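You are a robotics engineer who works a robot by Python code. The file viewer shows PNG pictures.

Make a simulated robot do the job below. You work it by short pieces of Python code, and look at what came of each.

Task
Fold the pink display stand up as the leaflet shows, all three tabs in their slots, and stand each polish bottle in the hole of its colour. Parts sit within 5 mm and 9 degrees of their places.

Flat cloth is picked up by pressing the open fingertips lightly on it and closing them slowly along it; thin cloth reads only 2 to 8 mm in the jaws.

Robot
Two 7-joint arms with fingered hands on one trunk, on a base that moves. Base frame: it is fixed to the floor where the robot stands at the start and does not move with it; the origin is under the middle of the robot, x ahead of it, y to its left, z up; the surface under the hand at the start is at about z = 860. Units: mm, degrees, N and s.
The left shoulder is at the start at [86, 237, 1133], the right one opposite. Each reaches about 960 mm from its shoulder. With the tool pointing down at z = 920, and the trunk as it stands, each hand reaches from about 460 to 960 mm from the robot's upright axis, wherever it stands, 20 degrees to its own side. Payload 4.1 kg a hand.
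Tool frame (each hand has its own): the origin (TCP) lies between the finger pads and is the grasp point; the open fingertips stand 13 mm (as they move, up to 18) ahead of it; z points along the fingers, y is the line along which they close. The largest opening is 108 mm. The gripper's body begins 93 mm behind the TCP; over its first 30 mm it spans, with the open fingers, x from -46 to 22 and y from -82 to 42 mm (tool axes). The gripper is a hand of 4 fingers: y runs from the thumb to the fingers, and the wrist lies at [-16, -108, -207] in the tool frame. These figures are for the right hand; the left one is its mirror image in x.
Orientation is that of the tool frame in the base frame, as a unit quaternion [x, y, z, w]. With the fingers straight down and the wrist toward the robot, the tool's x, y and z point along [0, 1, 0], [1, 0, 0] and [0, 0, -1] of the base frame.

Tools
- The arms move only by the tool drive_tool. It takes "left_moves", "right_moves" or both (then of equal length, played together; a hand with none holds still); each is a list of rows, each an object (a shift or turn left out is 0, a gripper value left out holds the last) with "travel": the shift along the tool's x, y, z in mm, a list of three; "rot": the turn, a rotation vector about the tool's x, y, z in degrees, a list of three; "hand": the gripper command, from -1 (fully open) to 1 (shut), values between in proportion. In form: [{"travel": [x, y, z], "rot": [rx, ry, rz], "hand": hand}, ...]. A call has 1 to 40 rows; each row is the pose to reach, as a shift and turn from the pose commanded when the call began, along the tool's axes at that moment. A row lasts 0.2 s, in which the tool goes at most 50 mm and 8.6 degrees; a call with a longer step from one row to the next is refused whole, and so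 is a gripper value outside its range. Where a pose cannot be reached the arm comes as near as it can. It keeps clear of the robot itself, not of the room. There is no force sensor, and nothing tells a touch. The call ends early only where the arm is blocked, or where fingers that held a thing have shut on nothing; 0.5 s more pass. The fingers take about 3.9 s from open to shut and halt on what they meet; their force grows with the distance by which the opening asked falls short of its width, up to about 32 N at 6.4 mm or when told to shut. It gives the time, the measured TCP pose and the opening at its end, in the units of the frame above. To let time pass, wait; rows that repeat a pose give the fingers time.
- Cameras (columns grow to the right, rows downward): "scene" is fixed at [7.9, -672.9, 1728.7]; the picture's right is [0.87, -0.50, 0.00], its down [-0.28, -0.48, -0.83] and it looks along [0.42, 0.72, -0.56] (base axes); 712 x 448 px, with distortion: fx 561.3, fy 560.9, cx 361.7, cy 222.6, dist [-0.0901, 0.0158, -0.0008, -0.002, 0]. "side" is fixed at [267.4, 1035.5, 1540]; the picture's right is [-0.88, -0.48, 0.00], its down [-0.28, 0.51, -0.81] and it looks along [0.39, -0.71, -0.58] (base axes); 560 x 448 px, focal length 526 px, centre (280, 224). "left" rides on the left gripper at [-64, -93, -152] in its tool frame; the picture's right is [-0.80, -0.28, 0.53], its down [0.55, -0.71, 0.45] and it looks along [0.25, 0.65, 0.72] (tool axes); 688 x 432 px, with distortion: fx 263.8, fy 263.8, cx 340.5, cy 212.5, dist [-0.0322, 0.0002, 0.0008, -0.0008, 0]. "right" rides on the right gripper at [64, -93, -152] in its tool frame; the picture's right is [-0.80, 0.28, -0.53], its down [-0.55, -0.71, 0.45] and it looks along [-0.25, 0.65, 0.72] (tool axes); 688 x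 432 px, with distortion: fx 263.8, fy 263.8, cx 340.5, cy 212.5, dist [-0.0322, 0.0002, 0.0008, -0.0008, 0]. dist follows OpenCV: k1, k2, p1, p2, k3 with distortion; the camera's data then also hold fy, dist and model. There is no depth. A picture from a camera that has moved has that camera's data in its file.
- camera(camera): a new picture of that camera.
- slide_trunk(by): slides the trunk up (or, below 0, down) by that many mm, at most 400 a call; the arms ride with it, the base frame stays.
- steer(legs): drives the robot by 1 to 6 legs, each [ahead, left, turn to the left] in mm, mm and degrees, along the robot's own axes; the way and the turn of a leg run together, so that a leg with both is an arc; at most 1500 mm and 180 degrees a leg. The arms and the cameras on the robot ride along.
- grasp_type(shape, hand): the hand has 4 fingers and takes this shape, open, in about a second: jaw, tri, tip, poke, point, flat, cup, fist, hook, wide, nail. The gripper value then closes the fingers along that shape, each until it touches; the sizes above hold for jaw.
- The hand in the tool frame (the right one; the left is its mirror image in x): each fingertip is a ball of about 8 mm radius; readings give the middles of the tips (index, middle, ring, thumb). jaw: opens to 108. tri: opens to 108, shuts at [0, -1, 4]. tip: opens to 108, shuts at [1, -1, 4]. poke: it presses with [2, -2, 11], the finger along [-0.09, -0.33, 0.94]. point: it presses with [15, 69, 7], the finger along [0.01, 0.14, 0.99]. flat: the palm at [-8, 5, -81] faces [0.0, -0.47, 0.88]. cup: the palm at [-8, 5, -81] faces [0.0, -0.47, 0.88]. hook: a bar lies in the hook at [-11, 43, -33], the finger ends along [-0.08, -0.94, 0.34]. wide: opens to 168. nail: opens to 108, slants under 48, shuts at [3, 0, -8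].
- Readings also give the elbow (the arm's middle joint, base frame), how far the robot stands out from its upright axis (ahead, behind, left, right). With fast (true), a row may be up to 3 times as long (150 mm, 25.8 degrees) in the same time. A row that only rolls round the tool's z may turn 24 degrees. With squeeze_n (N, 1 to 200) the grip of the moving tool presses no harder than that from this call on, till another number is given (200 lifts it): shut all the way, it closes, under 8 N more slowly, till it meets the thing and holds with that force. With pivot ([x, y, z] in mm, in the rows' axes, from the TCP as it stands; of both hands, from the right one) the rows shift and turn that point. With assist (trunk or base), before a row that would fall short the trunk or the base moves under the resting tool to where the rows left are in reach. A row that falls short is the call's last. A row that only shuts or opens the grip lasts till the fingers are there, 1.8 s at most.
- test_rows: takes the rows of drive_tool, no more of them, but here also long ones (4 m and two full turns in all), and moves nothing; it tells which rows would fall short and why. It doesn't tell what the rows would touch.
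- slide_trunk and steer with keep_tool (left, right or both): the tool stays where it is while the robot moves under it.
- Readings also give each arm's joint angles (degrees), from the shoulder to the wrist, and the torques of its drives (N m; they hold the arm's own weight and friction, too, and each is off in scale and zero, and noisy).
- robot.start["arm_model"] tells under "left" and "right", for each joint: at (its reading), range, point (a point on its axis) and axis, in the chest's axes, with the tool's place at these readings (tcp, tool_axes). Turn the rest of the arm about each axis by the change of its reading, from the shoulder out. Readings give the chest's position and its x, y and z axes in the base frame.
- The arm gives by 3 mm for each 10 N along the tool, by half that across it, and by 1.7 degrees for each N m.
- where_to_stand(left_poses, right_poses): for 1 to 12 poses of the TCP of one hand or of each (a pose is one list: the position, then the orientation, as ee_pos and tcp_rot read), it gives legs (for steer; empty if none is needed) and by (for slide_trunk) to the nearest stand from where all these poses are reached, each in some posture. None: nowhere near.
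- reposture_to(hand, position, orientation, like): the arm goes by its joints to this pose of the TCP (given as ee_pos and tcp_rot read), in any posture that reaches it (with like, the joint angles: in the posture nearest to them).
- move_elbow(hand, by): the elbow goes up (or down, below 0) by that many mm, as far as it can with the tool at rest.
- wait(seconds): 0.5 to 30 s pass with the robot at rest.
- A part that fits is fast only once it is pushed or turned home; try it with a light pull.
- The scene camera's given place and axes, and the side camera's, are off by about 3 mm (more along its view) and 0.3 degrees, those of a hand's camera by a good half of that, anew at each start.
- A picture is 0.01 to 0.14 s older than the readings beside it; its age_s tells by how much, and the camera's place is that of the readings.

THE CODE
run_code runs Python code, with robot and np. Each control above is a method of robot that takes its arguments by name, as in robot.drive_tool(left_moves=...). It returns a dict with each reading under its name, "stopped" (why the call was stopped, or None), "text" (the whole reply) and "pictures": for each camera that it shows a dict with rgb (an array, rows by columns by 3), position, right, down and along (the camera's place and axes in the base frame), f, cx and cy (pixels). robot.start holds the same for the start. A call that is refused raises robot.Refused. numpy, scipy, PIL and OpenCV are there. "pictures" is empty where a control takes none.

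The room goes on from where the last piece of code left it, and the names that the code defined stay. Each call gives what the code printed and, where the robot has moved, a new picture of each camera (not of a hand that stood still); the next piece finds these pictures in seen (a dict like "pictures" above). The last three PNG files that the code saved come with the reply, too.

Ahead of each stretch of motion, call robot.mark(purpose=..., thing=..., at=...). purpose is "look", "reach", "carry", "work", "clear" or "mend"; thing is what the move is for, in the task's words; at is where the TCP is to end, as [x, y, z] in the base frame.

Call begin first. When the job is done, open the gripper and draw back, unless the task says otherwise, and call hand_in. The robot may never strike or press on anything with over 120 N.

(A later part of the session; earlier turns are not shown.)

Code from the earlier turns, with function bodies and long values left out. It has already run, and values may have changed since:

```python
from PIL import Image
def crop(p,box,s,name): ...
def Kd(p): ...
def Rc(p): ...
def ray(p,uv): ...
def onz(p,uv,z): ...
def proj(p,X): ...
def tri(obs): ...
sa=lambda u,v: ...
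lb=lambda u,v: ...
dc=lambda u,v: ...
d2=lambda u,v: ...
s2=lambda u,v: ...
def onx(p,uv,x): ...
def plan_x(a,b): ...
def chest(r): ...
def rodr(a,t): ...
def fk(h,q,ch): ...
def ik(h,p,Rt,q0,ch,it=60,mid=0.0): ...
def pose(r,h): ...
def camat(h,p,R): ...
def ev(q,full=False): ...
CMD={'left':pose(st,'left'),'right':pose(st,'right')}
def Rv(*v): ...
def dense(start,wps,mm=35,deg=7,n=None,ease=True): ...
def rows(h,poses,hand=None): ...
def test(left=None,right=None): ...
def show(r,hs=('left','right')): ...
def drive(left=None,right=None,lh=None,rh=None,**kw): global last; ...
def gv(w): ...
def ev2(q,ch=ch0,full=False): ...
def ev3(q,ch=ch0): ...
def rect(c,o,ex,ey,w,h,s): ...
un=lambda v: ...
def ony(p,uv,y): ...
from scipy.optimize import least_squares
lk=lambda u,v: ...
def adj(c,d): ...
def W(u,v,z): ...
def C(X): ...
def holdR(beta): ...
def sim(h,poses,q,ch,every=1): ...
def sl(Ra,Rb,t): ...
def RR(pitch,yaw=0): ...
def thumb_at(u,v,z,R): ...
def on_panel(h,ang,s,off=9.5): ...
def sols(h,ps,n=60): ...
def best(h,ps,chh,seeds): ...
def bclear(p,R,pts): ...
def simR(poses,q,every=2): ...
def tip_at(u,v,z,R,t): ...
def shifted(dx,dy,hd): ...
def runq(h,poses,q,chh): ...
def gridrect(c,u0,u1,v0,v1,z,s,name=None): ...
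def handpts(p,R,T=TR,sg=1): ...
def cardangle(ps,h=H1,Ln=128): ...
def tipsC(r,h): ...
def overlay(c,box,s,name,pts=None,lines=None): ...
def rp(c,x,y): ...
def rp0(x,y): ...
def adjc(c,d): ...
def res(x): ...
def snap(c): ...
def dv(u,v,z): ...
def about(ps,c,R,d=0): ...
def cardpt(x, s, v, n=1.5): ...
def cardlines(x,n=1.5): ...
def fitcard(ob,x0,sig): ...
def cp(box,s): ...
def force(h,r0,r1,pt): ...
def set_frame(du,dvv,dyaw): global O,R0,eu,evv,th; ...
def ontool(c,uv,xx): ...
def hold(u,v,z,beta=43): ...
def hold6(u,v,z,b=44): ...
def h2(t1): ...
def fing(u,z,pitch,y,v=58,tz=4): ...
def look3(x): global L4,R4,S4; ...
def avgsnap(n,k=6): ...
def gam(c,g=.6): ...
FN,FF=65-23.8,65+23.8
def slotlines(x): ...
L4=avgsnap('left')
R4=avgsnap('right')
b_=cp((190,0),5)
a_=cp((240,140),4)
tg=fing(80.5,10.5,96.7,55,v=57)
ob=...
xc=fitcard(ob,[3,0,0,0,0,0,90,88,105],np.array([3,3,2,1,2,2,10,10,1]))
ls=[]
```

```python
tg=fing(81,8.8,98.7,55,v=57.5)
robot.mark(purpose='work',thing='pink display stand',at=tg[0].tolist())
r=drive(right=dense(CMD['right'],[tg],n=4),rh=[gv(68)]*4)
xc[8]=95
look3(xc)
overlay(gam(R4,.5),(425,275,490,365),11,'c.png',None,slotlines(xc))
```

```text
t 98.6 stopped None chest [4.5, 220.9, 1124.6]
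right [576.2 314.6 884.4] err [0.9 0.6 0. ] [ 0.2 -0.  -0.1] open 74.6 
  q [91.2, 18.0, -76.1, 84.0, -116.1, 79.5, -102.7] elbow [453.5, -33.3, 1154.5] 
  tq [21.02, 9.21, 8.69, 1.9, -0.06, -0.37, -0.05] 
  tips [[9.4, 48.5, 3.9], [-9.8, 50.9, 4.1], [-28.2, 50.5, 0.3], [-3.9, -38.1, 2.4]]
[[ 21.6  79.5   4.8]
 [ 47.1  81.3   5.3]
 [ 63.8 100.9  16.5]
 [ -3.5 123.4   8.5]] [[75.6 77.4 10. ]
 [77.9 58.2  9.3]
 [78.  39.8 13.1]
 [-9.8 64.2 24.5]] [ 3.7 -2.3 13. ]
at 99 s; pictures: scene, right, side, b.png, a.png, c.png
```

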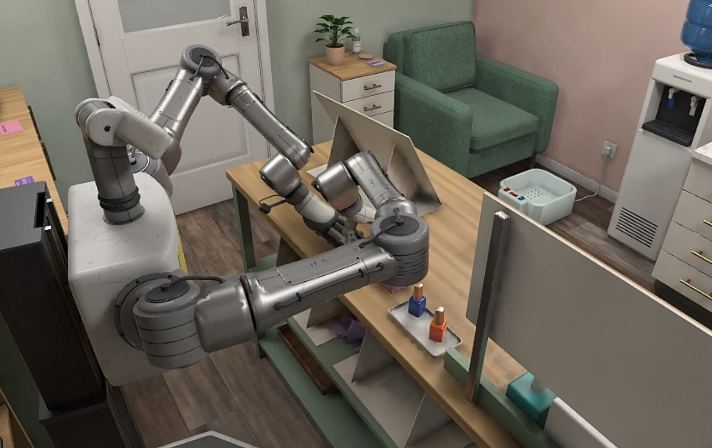

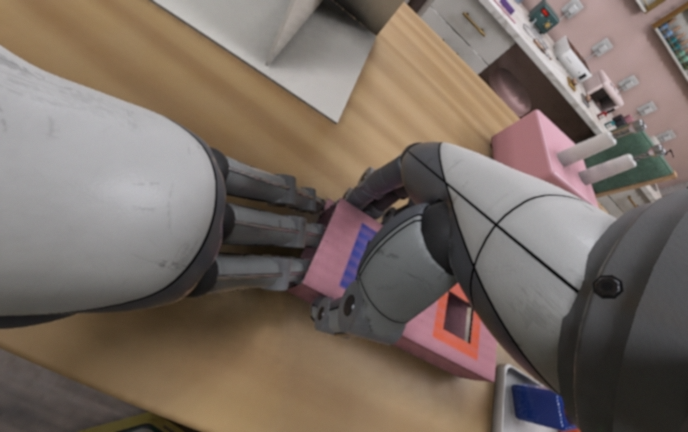

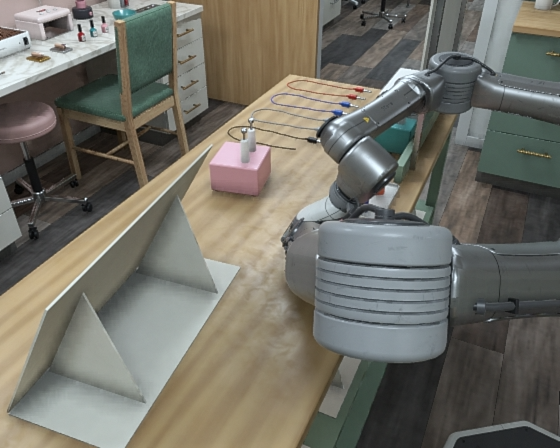

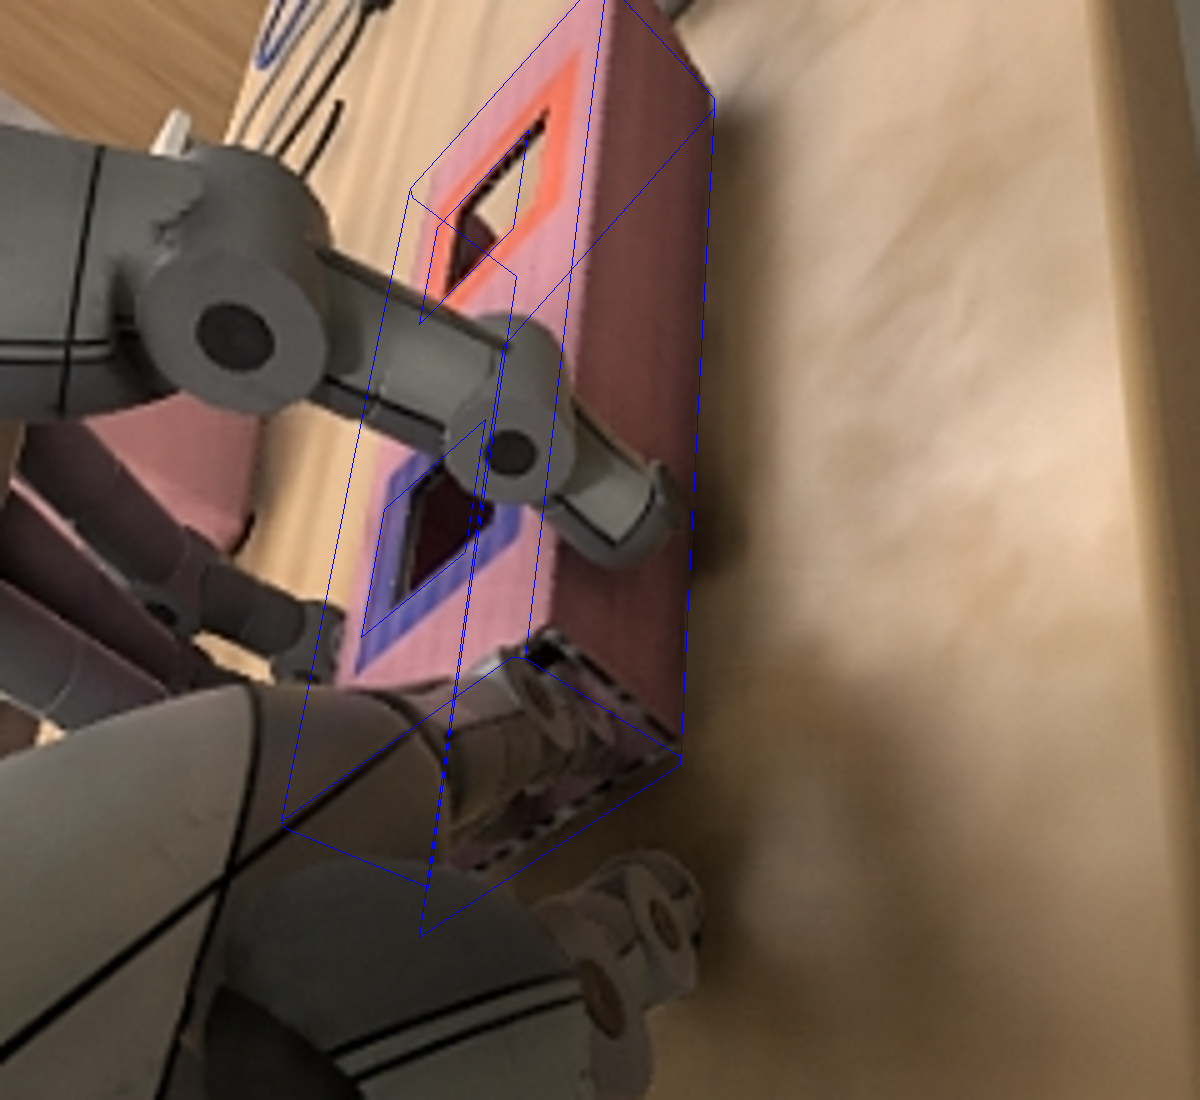

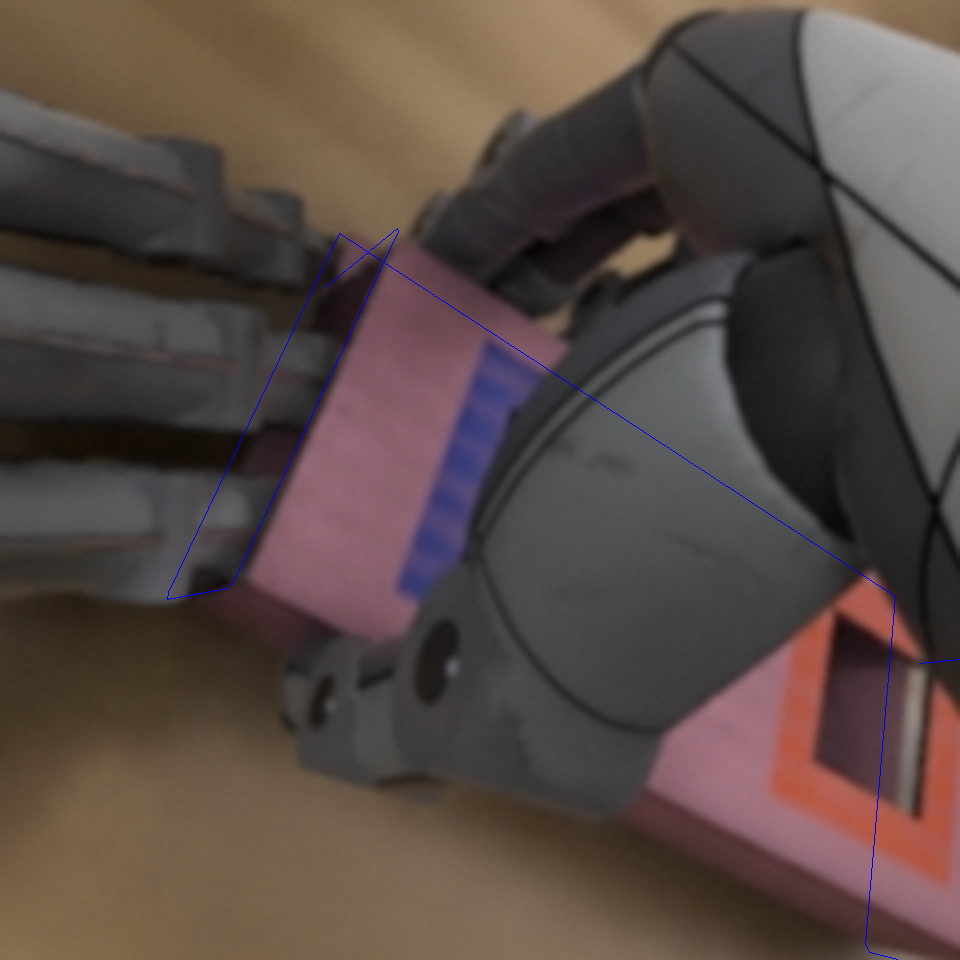

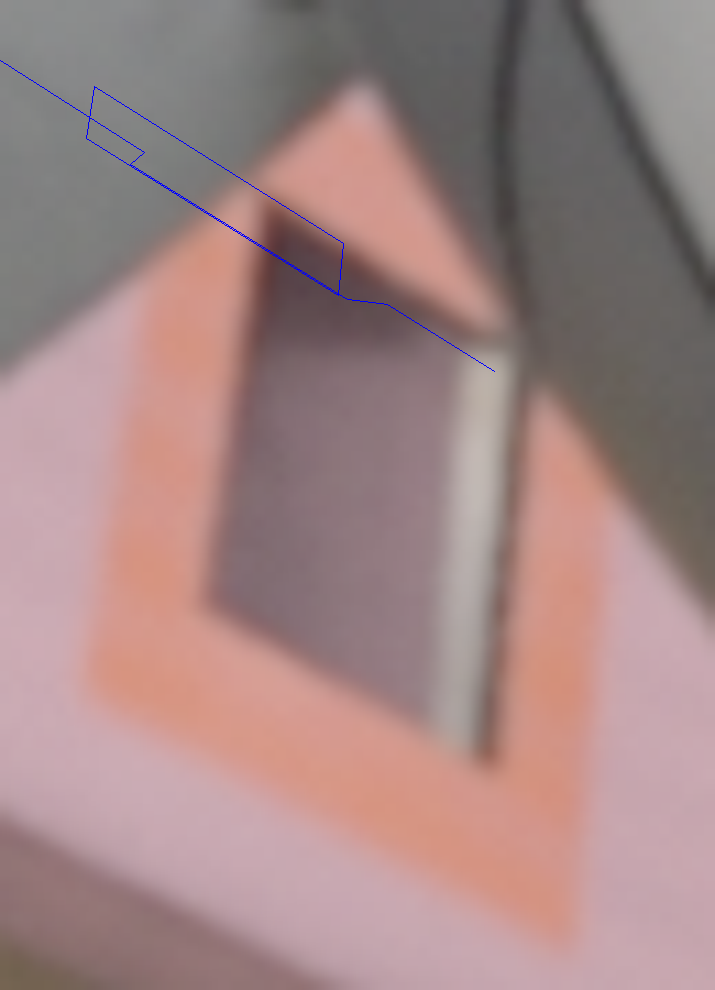

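```python
def obs(L,R,**k):
    KP=dict(onr=(FN,-65.8,-1.5),ofr=(FF,-65.8,-1.5),onl=(FN,-18.2,-1.5),ofl=(FF,-18.2,-1.5),bfl=(FF,65.8,-1.5),bfr=(FF,18.2,-1.5),bnl=(FN,65.8,-1.5),bnr=(FN,18.2,-1.5),
      t3r=(98.3,-90,-1.5),t3l=(98.3,90,-1.5),t2l=(32.01,90,-1.5),t2r=(32.01,-90,-1.5),c1l=(.01,90,-1.5),c1r=(.01,-90,-1.5),bl=(-84.5,90,1.5),br=(-84.5,-90,1.5))
    return [(L4,KP[n],b_(*p)) for n,p in L.items()]+[(R4,KP[n],a_(*p)) for n,p in R.items()]
ob=obs(dict(onr=(581,45),ofr=(436,208),onl=(562,203),bfl=(354,680),bfr=(389,476),bnl=(520,543),t3r=(434,167),t2l=(547,630),c1l=(680,747),c1r=(712,97)),
 dict(bfl=(487,340),bnl=(395,588),t2l=(250,578),onl=(770,793),onr=(950,887)))
xc=fitcard(ob,[4,0,0,0,0,2,76,102,83],np.array([3,3,.5,.5,.5,2,10,10,1]))
for s in(-66.4,0,32,98.3,128,131):print(s,cardpt(xc,s,60,0),cardpt(xc,s,-60,0))
ls=[]
for t in (70,80,90):
    x=xc.copy();x[8]=t;ls.append([cardpt(x,s,-90,1.5) for s in(98.31,128)])
overlay(gam(L4,.5),(270,25,305,65),24,'a.png',None,ls)
overlay(gam(L4,.45),(260,85,300,130),20,'b.png',None,slotlines(xc))
```

```text
[9.4, -5.6, -1.6, -0.9, -0.0, 1.3, 81.1, 96.1, 83.0] res [-2.6, 4.1, -0.6, 1.3, -2.6, 3.1, -0.3, 0.4, -0.8, 3.0, -2.3, 3.1, -2.4, 1.3, -3.2, 4.3, -0.1, 1.2, -0.2, -1.1, 2.7, 5.5, 2.0, 3.7, 0.6, 2.1, 0.8, 3.8, -1.2, 3.9]
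-66.4 [74.4 55.9 -4.1] [ 77.1 -64.1  -2.2]
0 [ 8.  54.4 -4.1] [ 10.7 -65.6  -2.2]
32 [ 3.1 54.8 27.6] [  5.7 -65.2  29.4]
98.3 [69.3 56.3 30.8] [ 71.9 -63.7  32.7]
128 [74.3 55.9  1.6] [ 77.  -64.    3.4]
131 [74.9 55.9 -1.4] [ 77.5 -64.    0.5]
at 99 s; pictures: a.png, b.png
```

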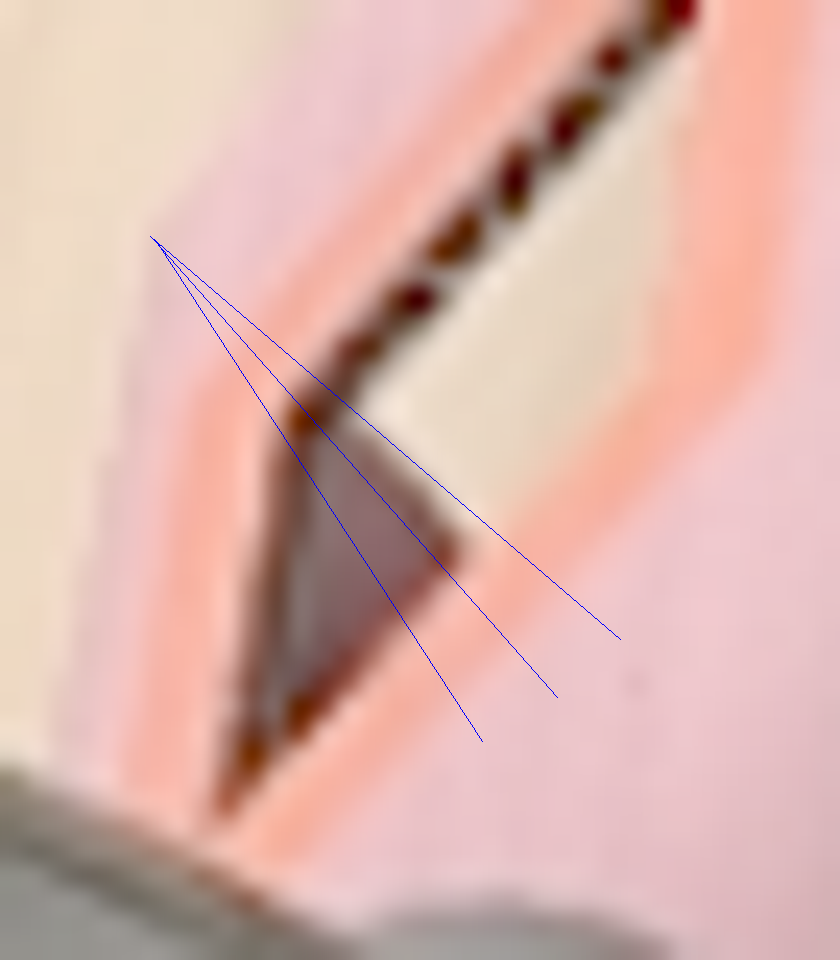

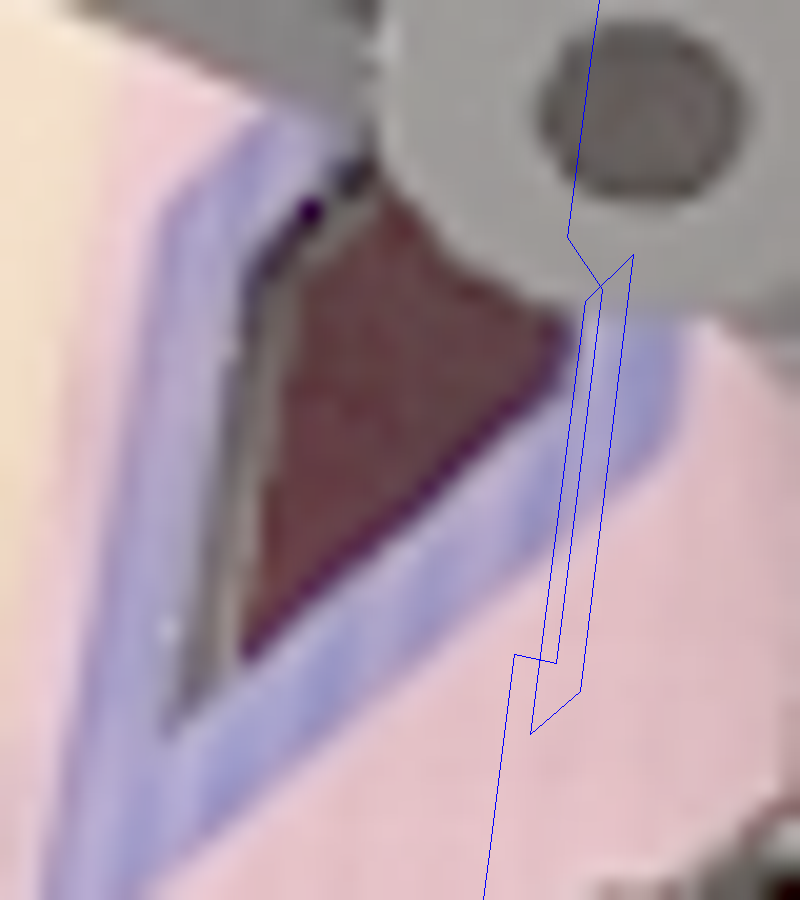

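```python
def wig(c,d):
    c=dict(c);R=Rv(*d[3:6]);c['position']=np.array(c['position'])+d[:3]
    for k in('right','down','along'):c[k]=R@np.array(c[k])
    return c
def fit2(ob,x0,sig,edge=None):
    global Lw,Rw
    x0=np.array(x0,float)
    def f(z):
        x=z[:9];cl=wig(L4,z[9:15]);cr=wig(R4,z[15:21])
        e=[(proj(cl if c is L4 else cr,W(*cardpt(x,*k)))[0]-px)/.5 for c,k,px in ob]
        if edge:
            A,B=[proj(cl,W(*cardpt(x,s,-90,1.5)))[0] for s in(98.31,128)];n=np.array([-(B-A)[1],(B-A)[0]]);n/=np.linalg.norm(n)
            e.append([n@(np.array(p)-A)/.3 for p in edge])
        return np.r_[np.concatenate(e),(x-x0)/sig,z[9:]/np.array([1,1,1,.35,.35,.35]*2)]
    s=least_squares(f,np.r_[x0,np.zeros(12)]);x=s.x[:9];Lw=wig(L4,s.x[9:15]);Rw=wig(R4,s.x[15:21])
    print(np.round(x,1).tolist(),'cam',np.round(s.x[9:],1).tolist(),'res',np.round(s.fun[:-21]*.5,1).tolist())
    cov=np.linalg.inv(s.jac.T@s.jac);print('sd',np.round(np.sqrt(np.diag(cov))[:9],1), 'sd th12',np.sqrt(cov[6,6]+cov[7,7]+2*cov[6,7]).round(2))
    x1=x.copy();x1[:6]=0
    print('rel: c2',cardpt(x1,32,0,0),'c3',cardpt(x1,98.3,0,0),'tab',cardpt(x1,131,0,0))
    return x
e_=cp((270,25),24)
xc=fit2(ob,[4,0,0,0,0,2,76,102,83],np.array([3,3,.5,.3,.3,2,10,10,10]),[e_(370,440),e_(462,540)])
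overlay(gam(Lw,.6),(190,0,430,220),5,'a.png',None,cardlines(xc,-1.5))
overlay(gam(Rw,.6),(240,140,520,400),4,'b.png',None,cardlines(xc,-1.5)+slotlines(xc))
```

```text
[9.6, -1.3, 0.2, -0.1, -0.0, 2.4, 75.1, 102.1, 78.0] cam [1.9, 0.6, -0.0, 0.1, 0.0, 0.3, -2.6, -0.5, -0.7, 0.3, 0.6, -0.0] res [-0.3, 1.4, 1.0, -0.4, -0.3, -0.2, 0.6, -1.4, 0.4, 0.9, -0.1, -0.5, -0.9, 0.0, -0.7, 0.6, -0.1, 0.6, -0.0, -1.0, 1.3, 0.9, 0.5, 0.7, -1.9, -0.3, 1.0, -0.1, -0.9, -0.7, 0.4, -0.2]
sd [1.2 1.  0.5 0.2 0.3 0.3 0.8 0.8 1.5] sd th12 0.5
rel: c2 [-8.2  0.  29.4] c3 [58.   0.  32.7] tab [66.4  0.   1.1]
at 99 s; pictures: a.png, b.png
```

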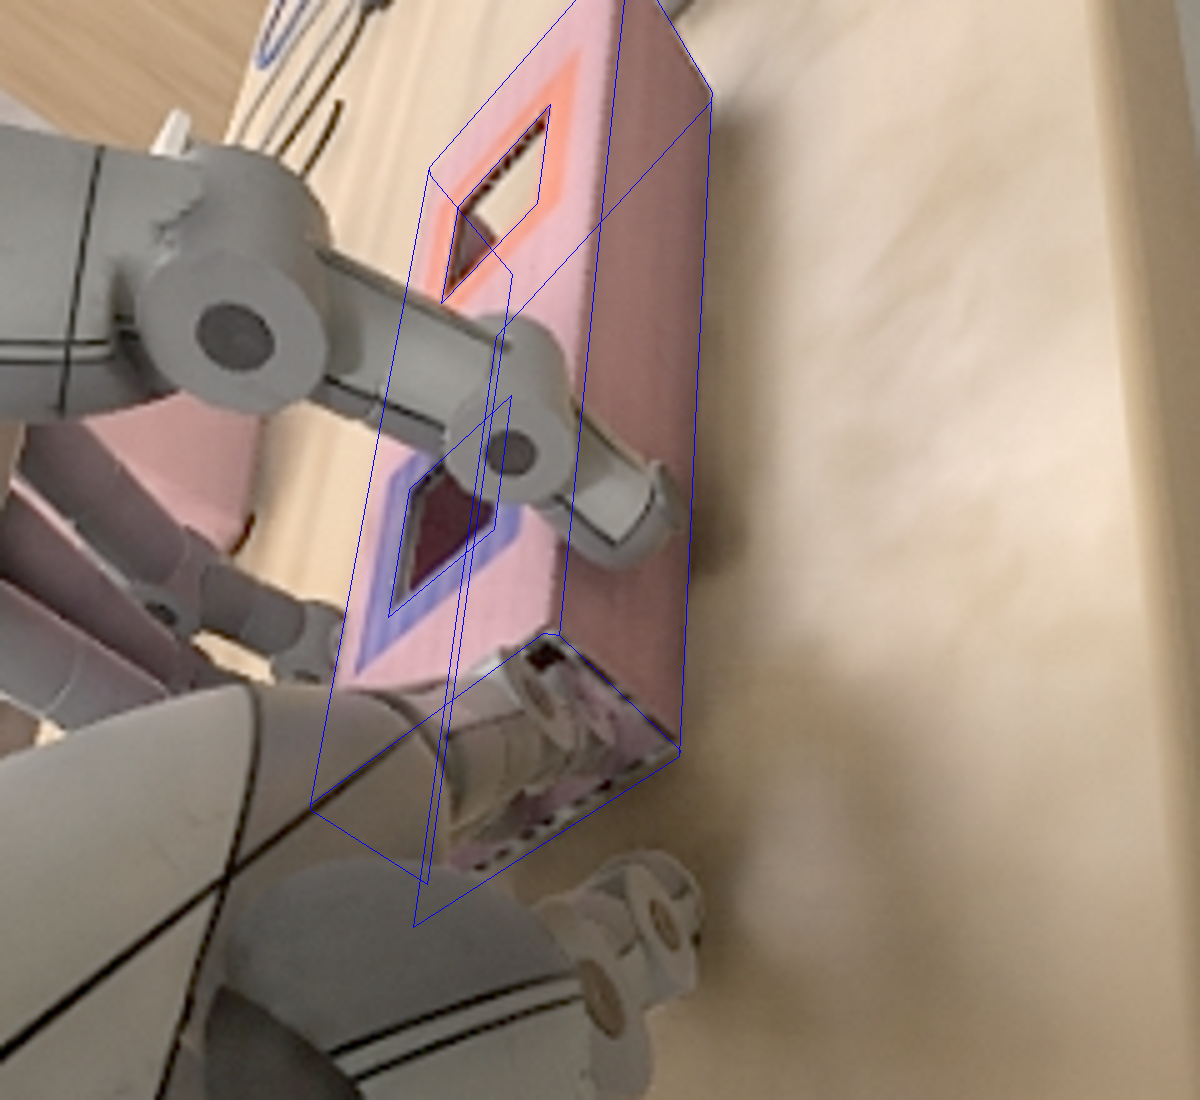

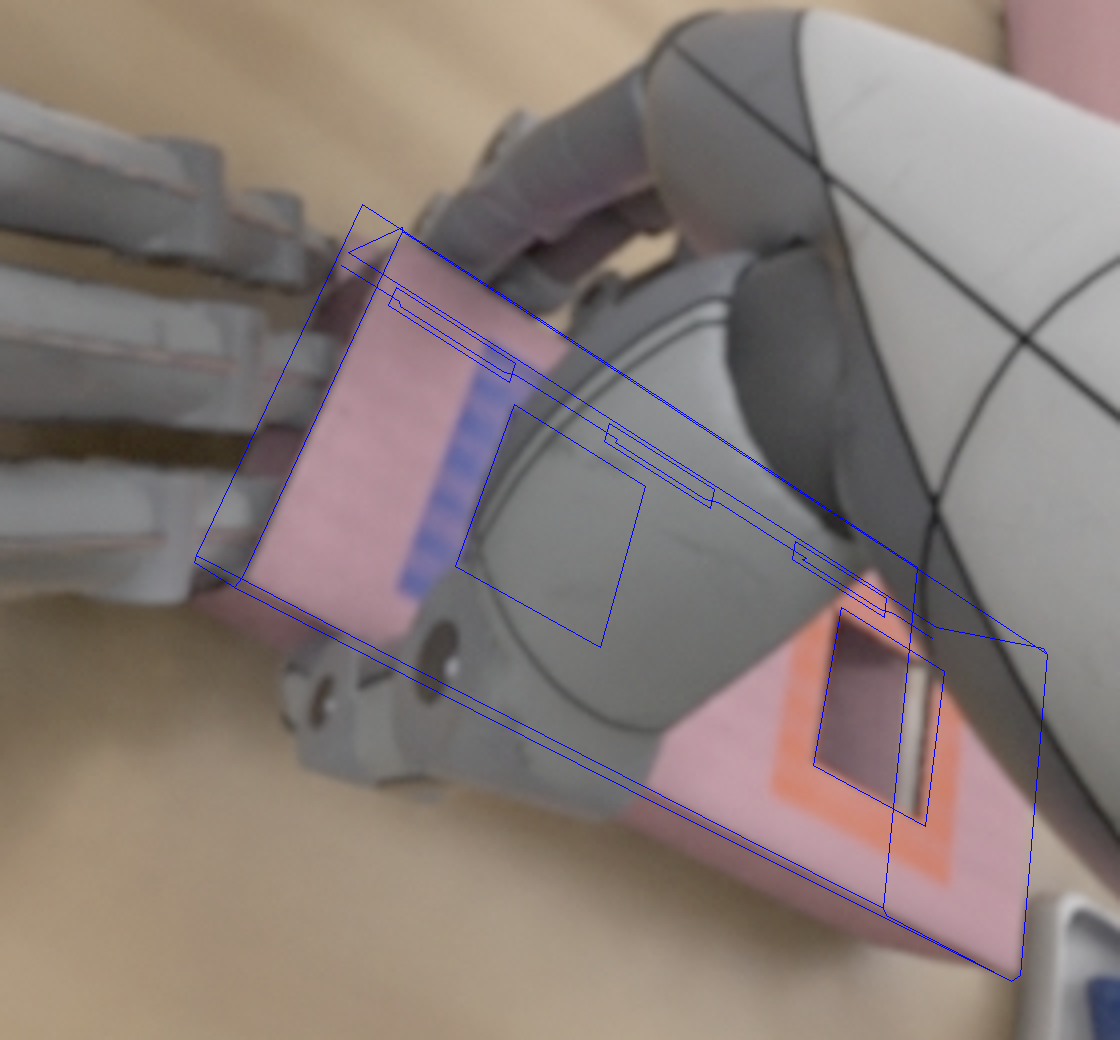

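```python
last=robot.wait(seconds=0.5);show(last,['right'])
xc=np.array([6,-1,0,0,0,2.3,86,92,90.])
look3(xc)
overlay(gam(R4,.5),(425,275,490,365),11,'c.png',None,slotlines(xc))
```

```text
t 99.5 stopped None chest [4.5, 220.8, 1124.6]
right [576.2 314.4 884.7] err [0.9 0.4 0.3] [0.3 0.1 0.3] open 67.4 
  q [91.2, 18.0, -76.0, 83.8, -115.9, 79.4, -103.0] elbow [452.6, -34.4, 1155.3] 
  tq [20.55, 7.5, 8.8, 2.68, 0.44, -0.25, -0.07] 
  tips [[9.4, 48.5, 3.9], [-9.0, 49.8, 4.5], [-28.6, 49.9, -0.4], [-3.4, -32.8, 3.1]]
[[ 21.3  79.6   4.1]
 [ 46.8  81.3   5.5]
 [ 63.4 100.9  16.7]
 [ -3.8 123.4   8.6]] [[75.5 77.5 10.2]
 [76.8 59.1  9.3]
 [77.7 39.5 14.1]
 [-4.7 64.3 23.3]] [ 3.  -1.1 14.8]
at 100 s; pictures: scene, right, left, side, b.png, a.png, c.png
```

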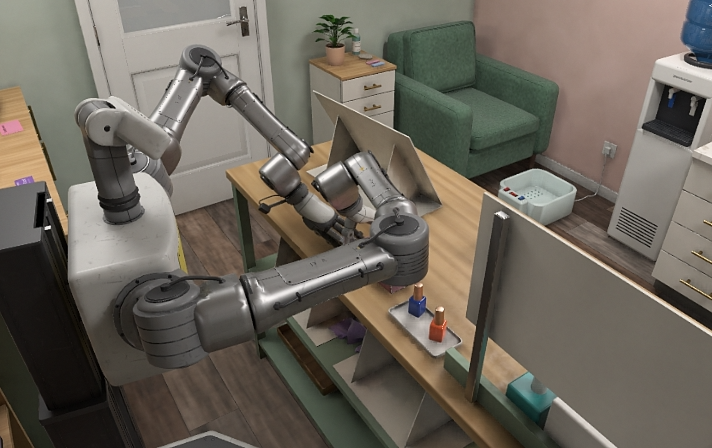

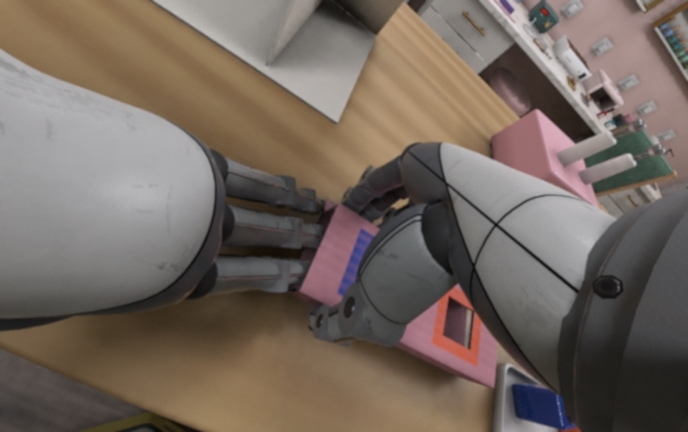

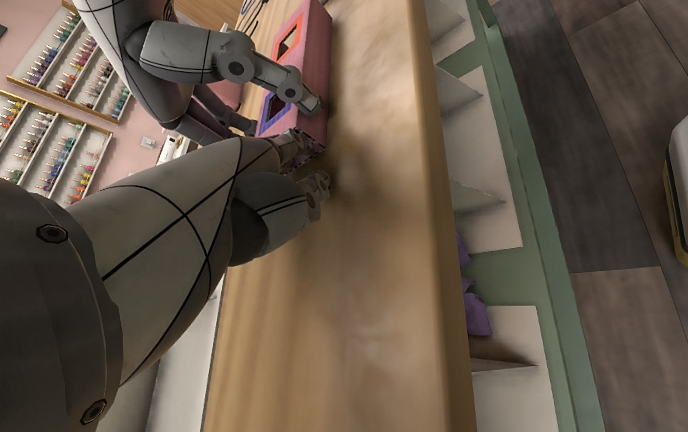

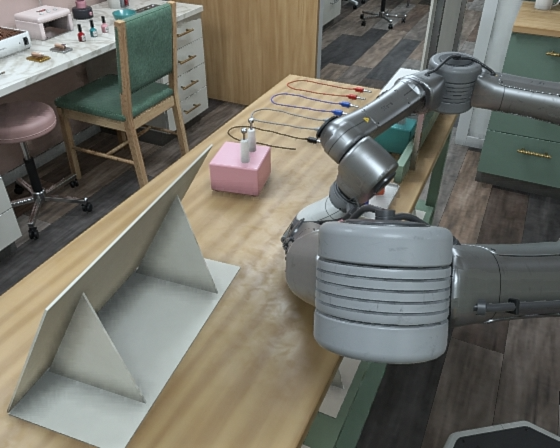

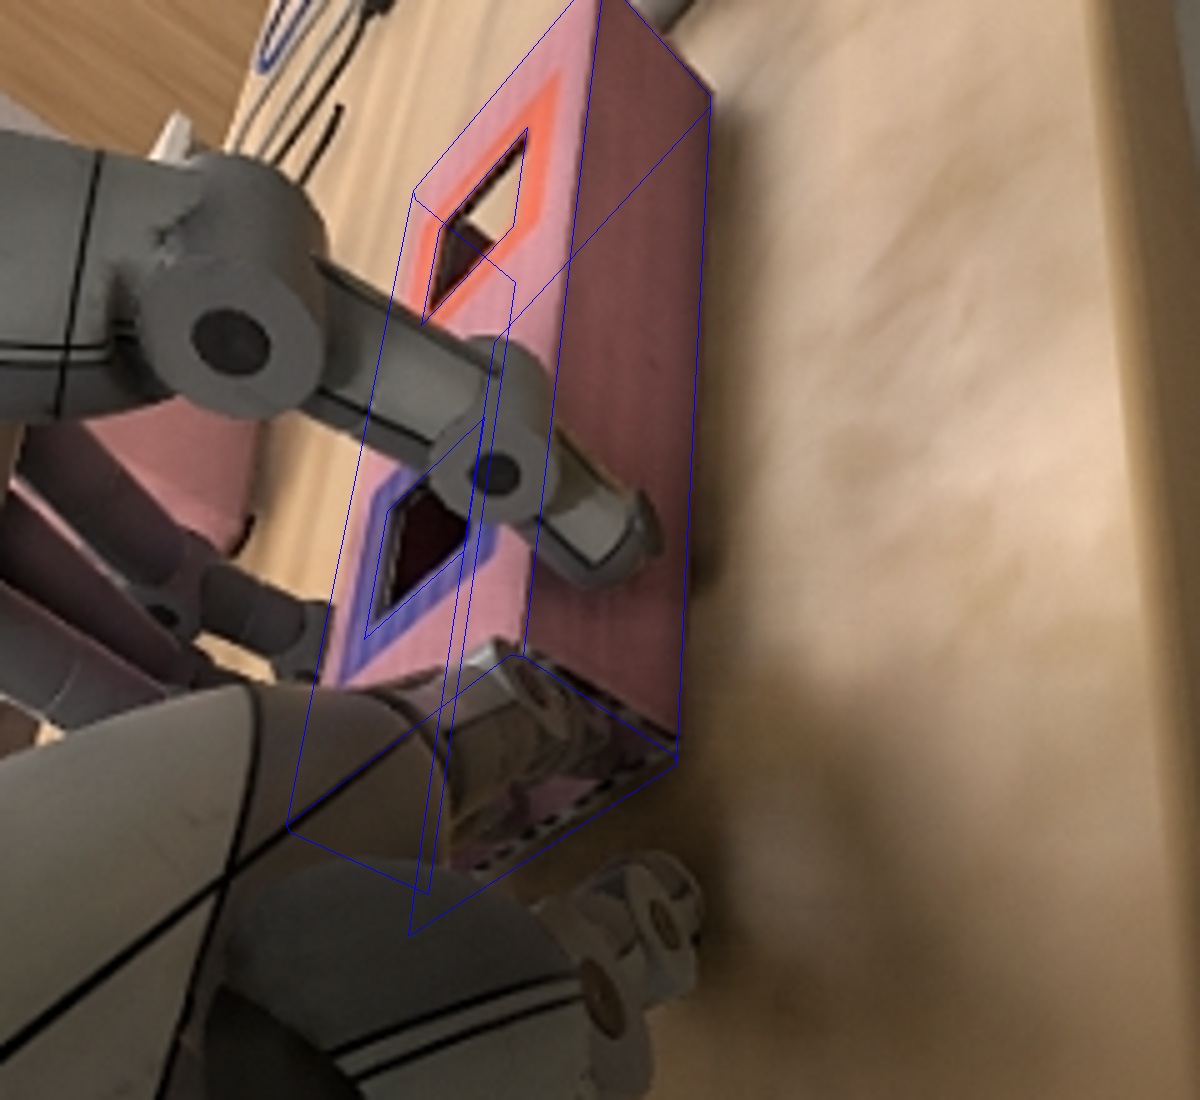

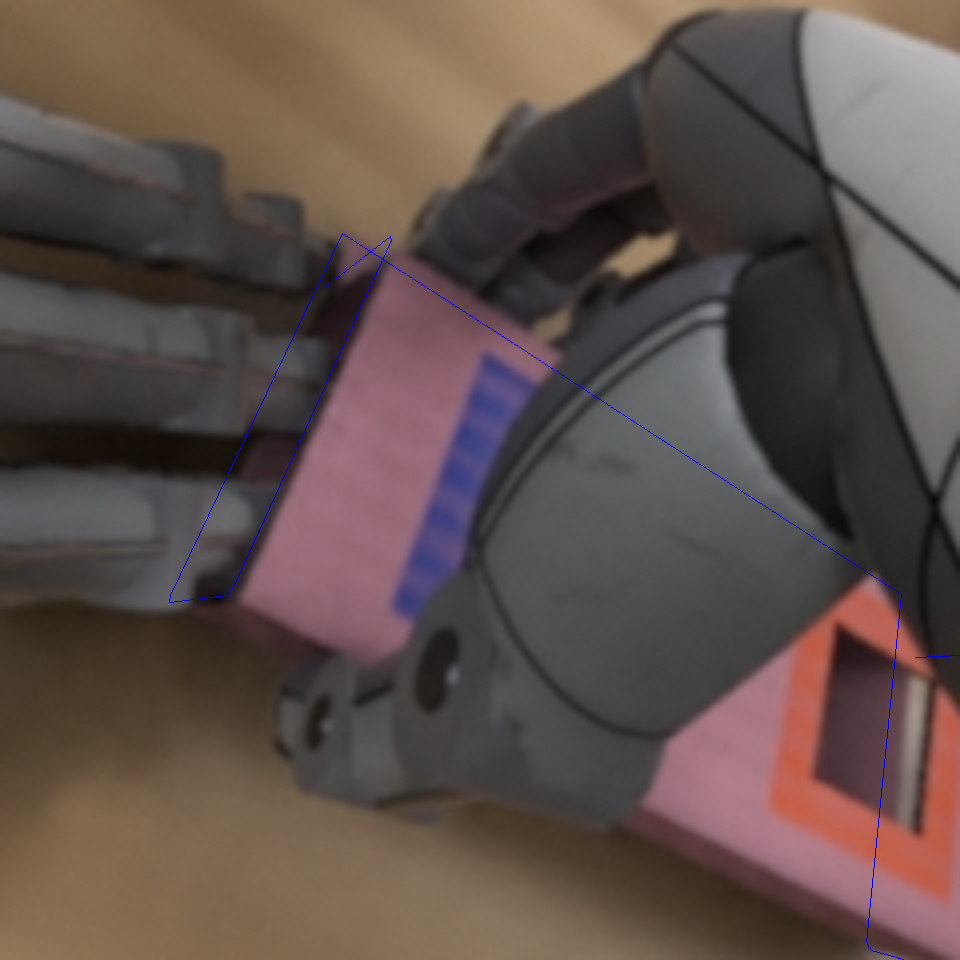

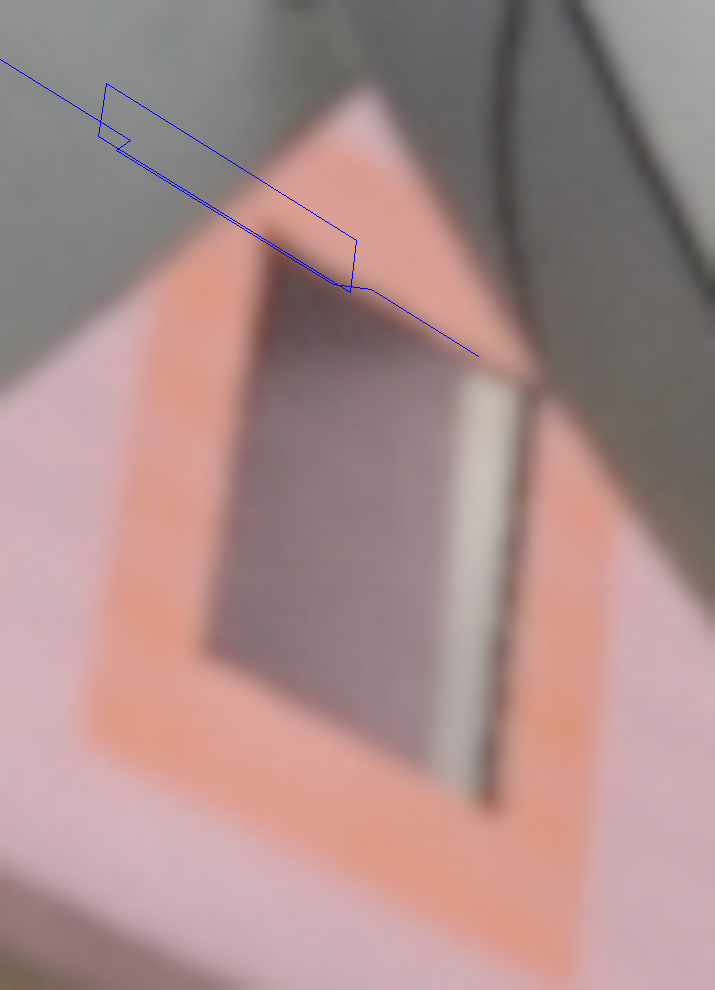

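```python
ims=[]
for i in range(4):
    last=robot.wait(seconds=0.5);print(last['clock'],last['right_opening'],last['right_fingertips'])
    L4=snap('left');R4=snap('right')
    ims.append(np.vstack([L4['rgb'][0:160,220:380],R4['rgb'][190:350,270:430]]))
Image.fromarray(np.hstack(ims)).resize((1600,800),Image.BICUBIC).save('a.png')
```

```text
100.3 69.5 [[9.3, 48.2, 4.9], [-9.4, 49.1, 4.7], [-27.7, 49.0, 0.5], [-3.4, -32.8, 3.1]]
100.9 69.5 [[9.0, 49.2, 3.7], [-9.4, 49.1, 4.7], [-27.7, 49.0, 0.5], [-2.9, -33.5, 3.1]]
101.5 70.1 [[9.0, 48.4, 4.7], [-9.4, 49.1, 4.7], [-27.7, 49.0, 0.5], [-2.9, -33.5, 3.1]]
102.0 68.3 [[8.9, 47.7, 3.7], [-9.4, 49.1, 4.7], [-27.7, 49.0, 0.5], [-2.9, -33.5, 3.1]]
at 102 s; pictures: scene, side, a.png
```

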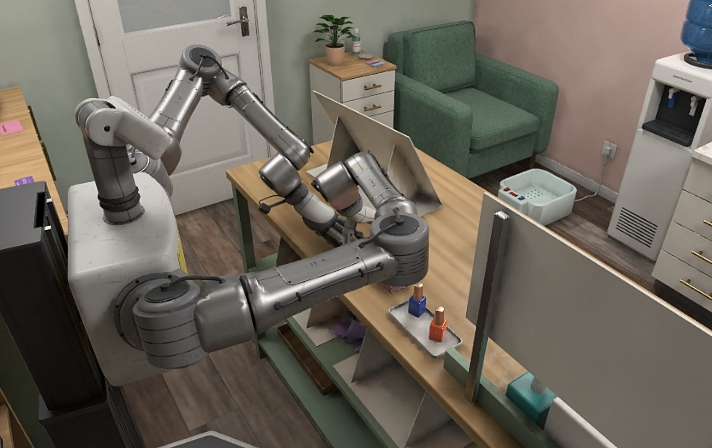

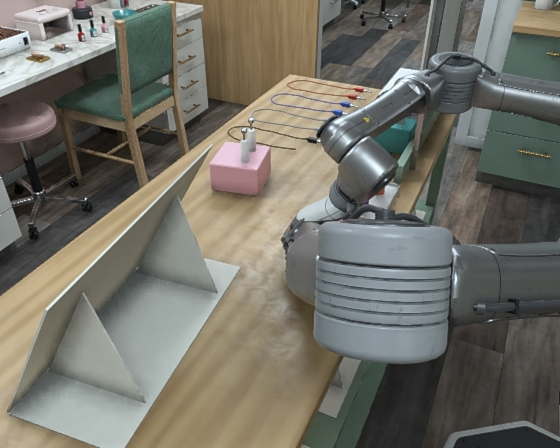

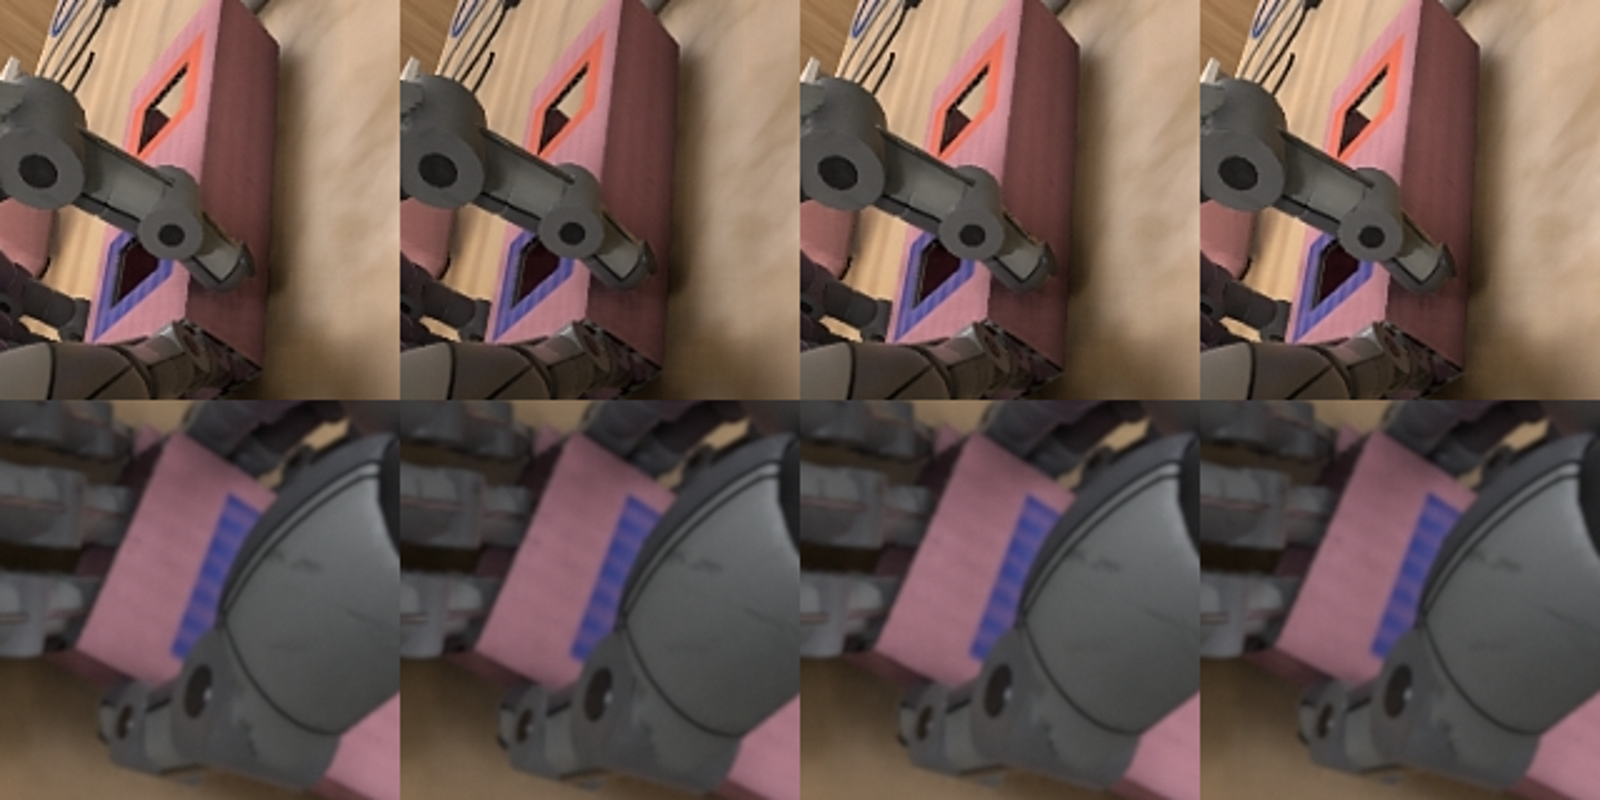

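```python
crop(gam(L4,.7),(190,0,430,220),5,'b.png');crop(gam(R4,.7),(240,140,520,400),4,'a.png');crop(gam(L4,.5),(270,25,305,65),24,'c.png')
```

```text
at 102 s; pictures: b.png, a.png, c.png
```

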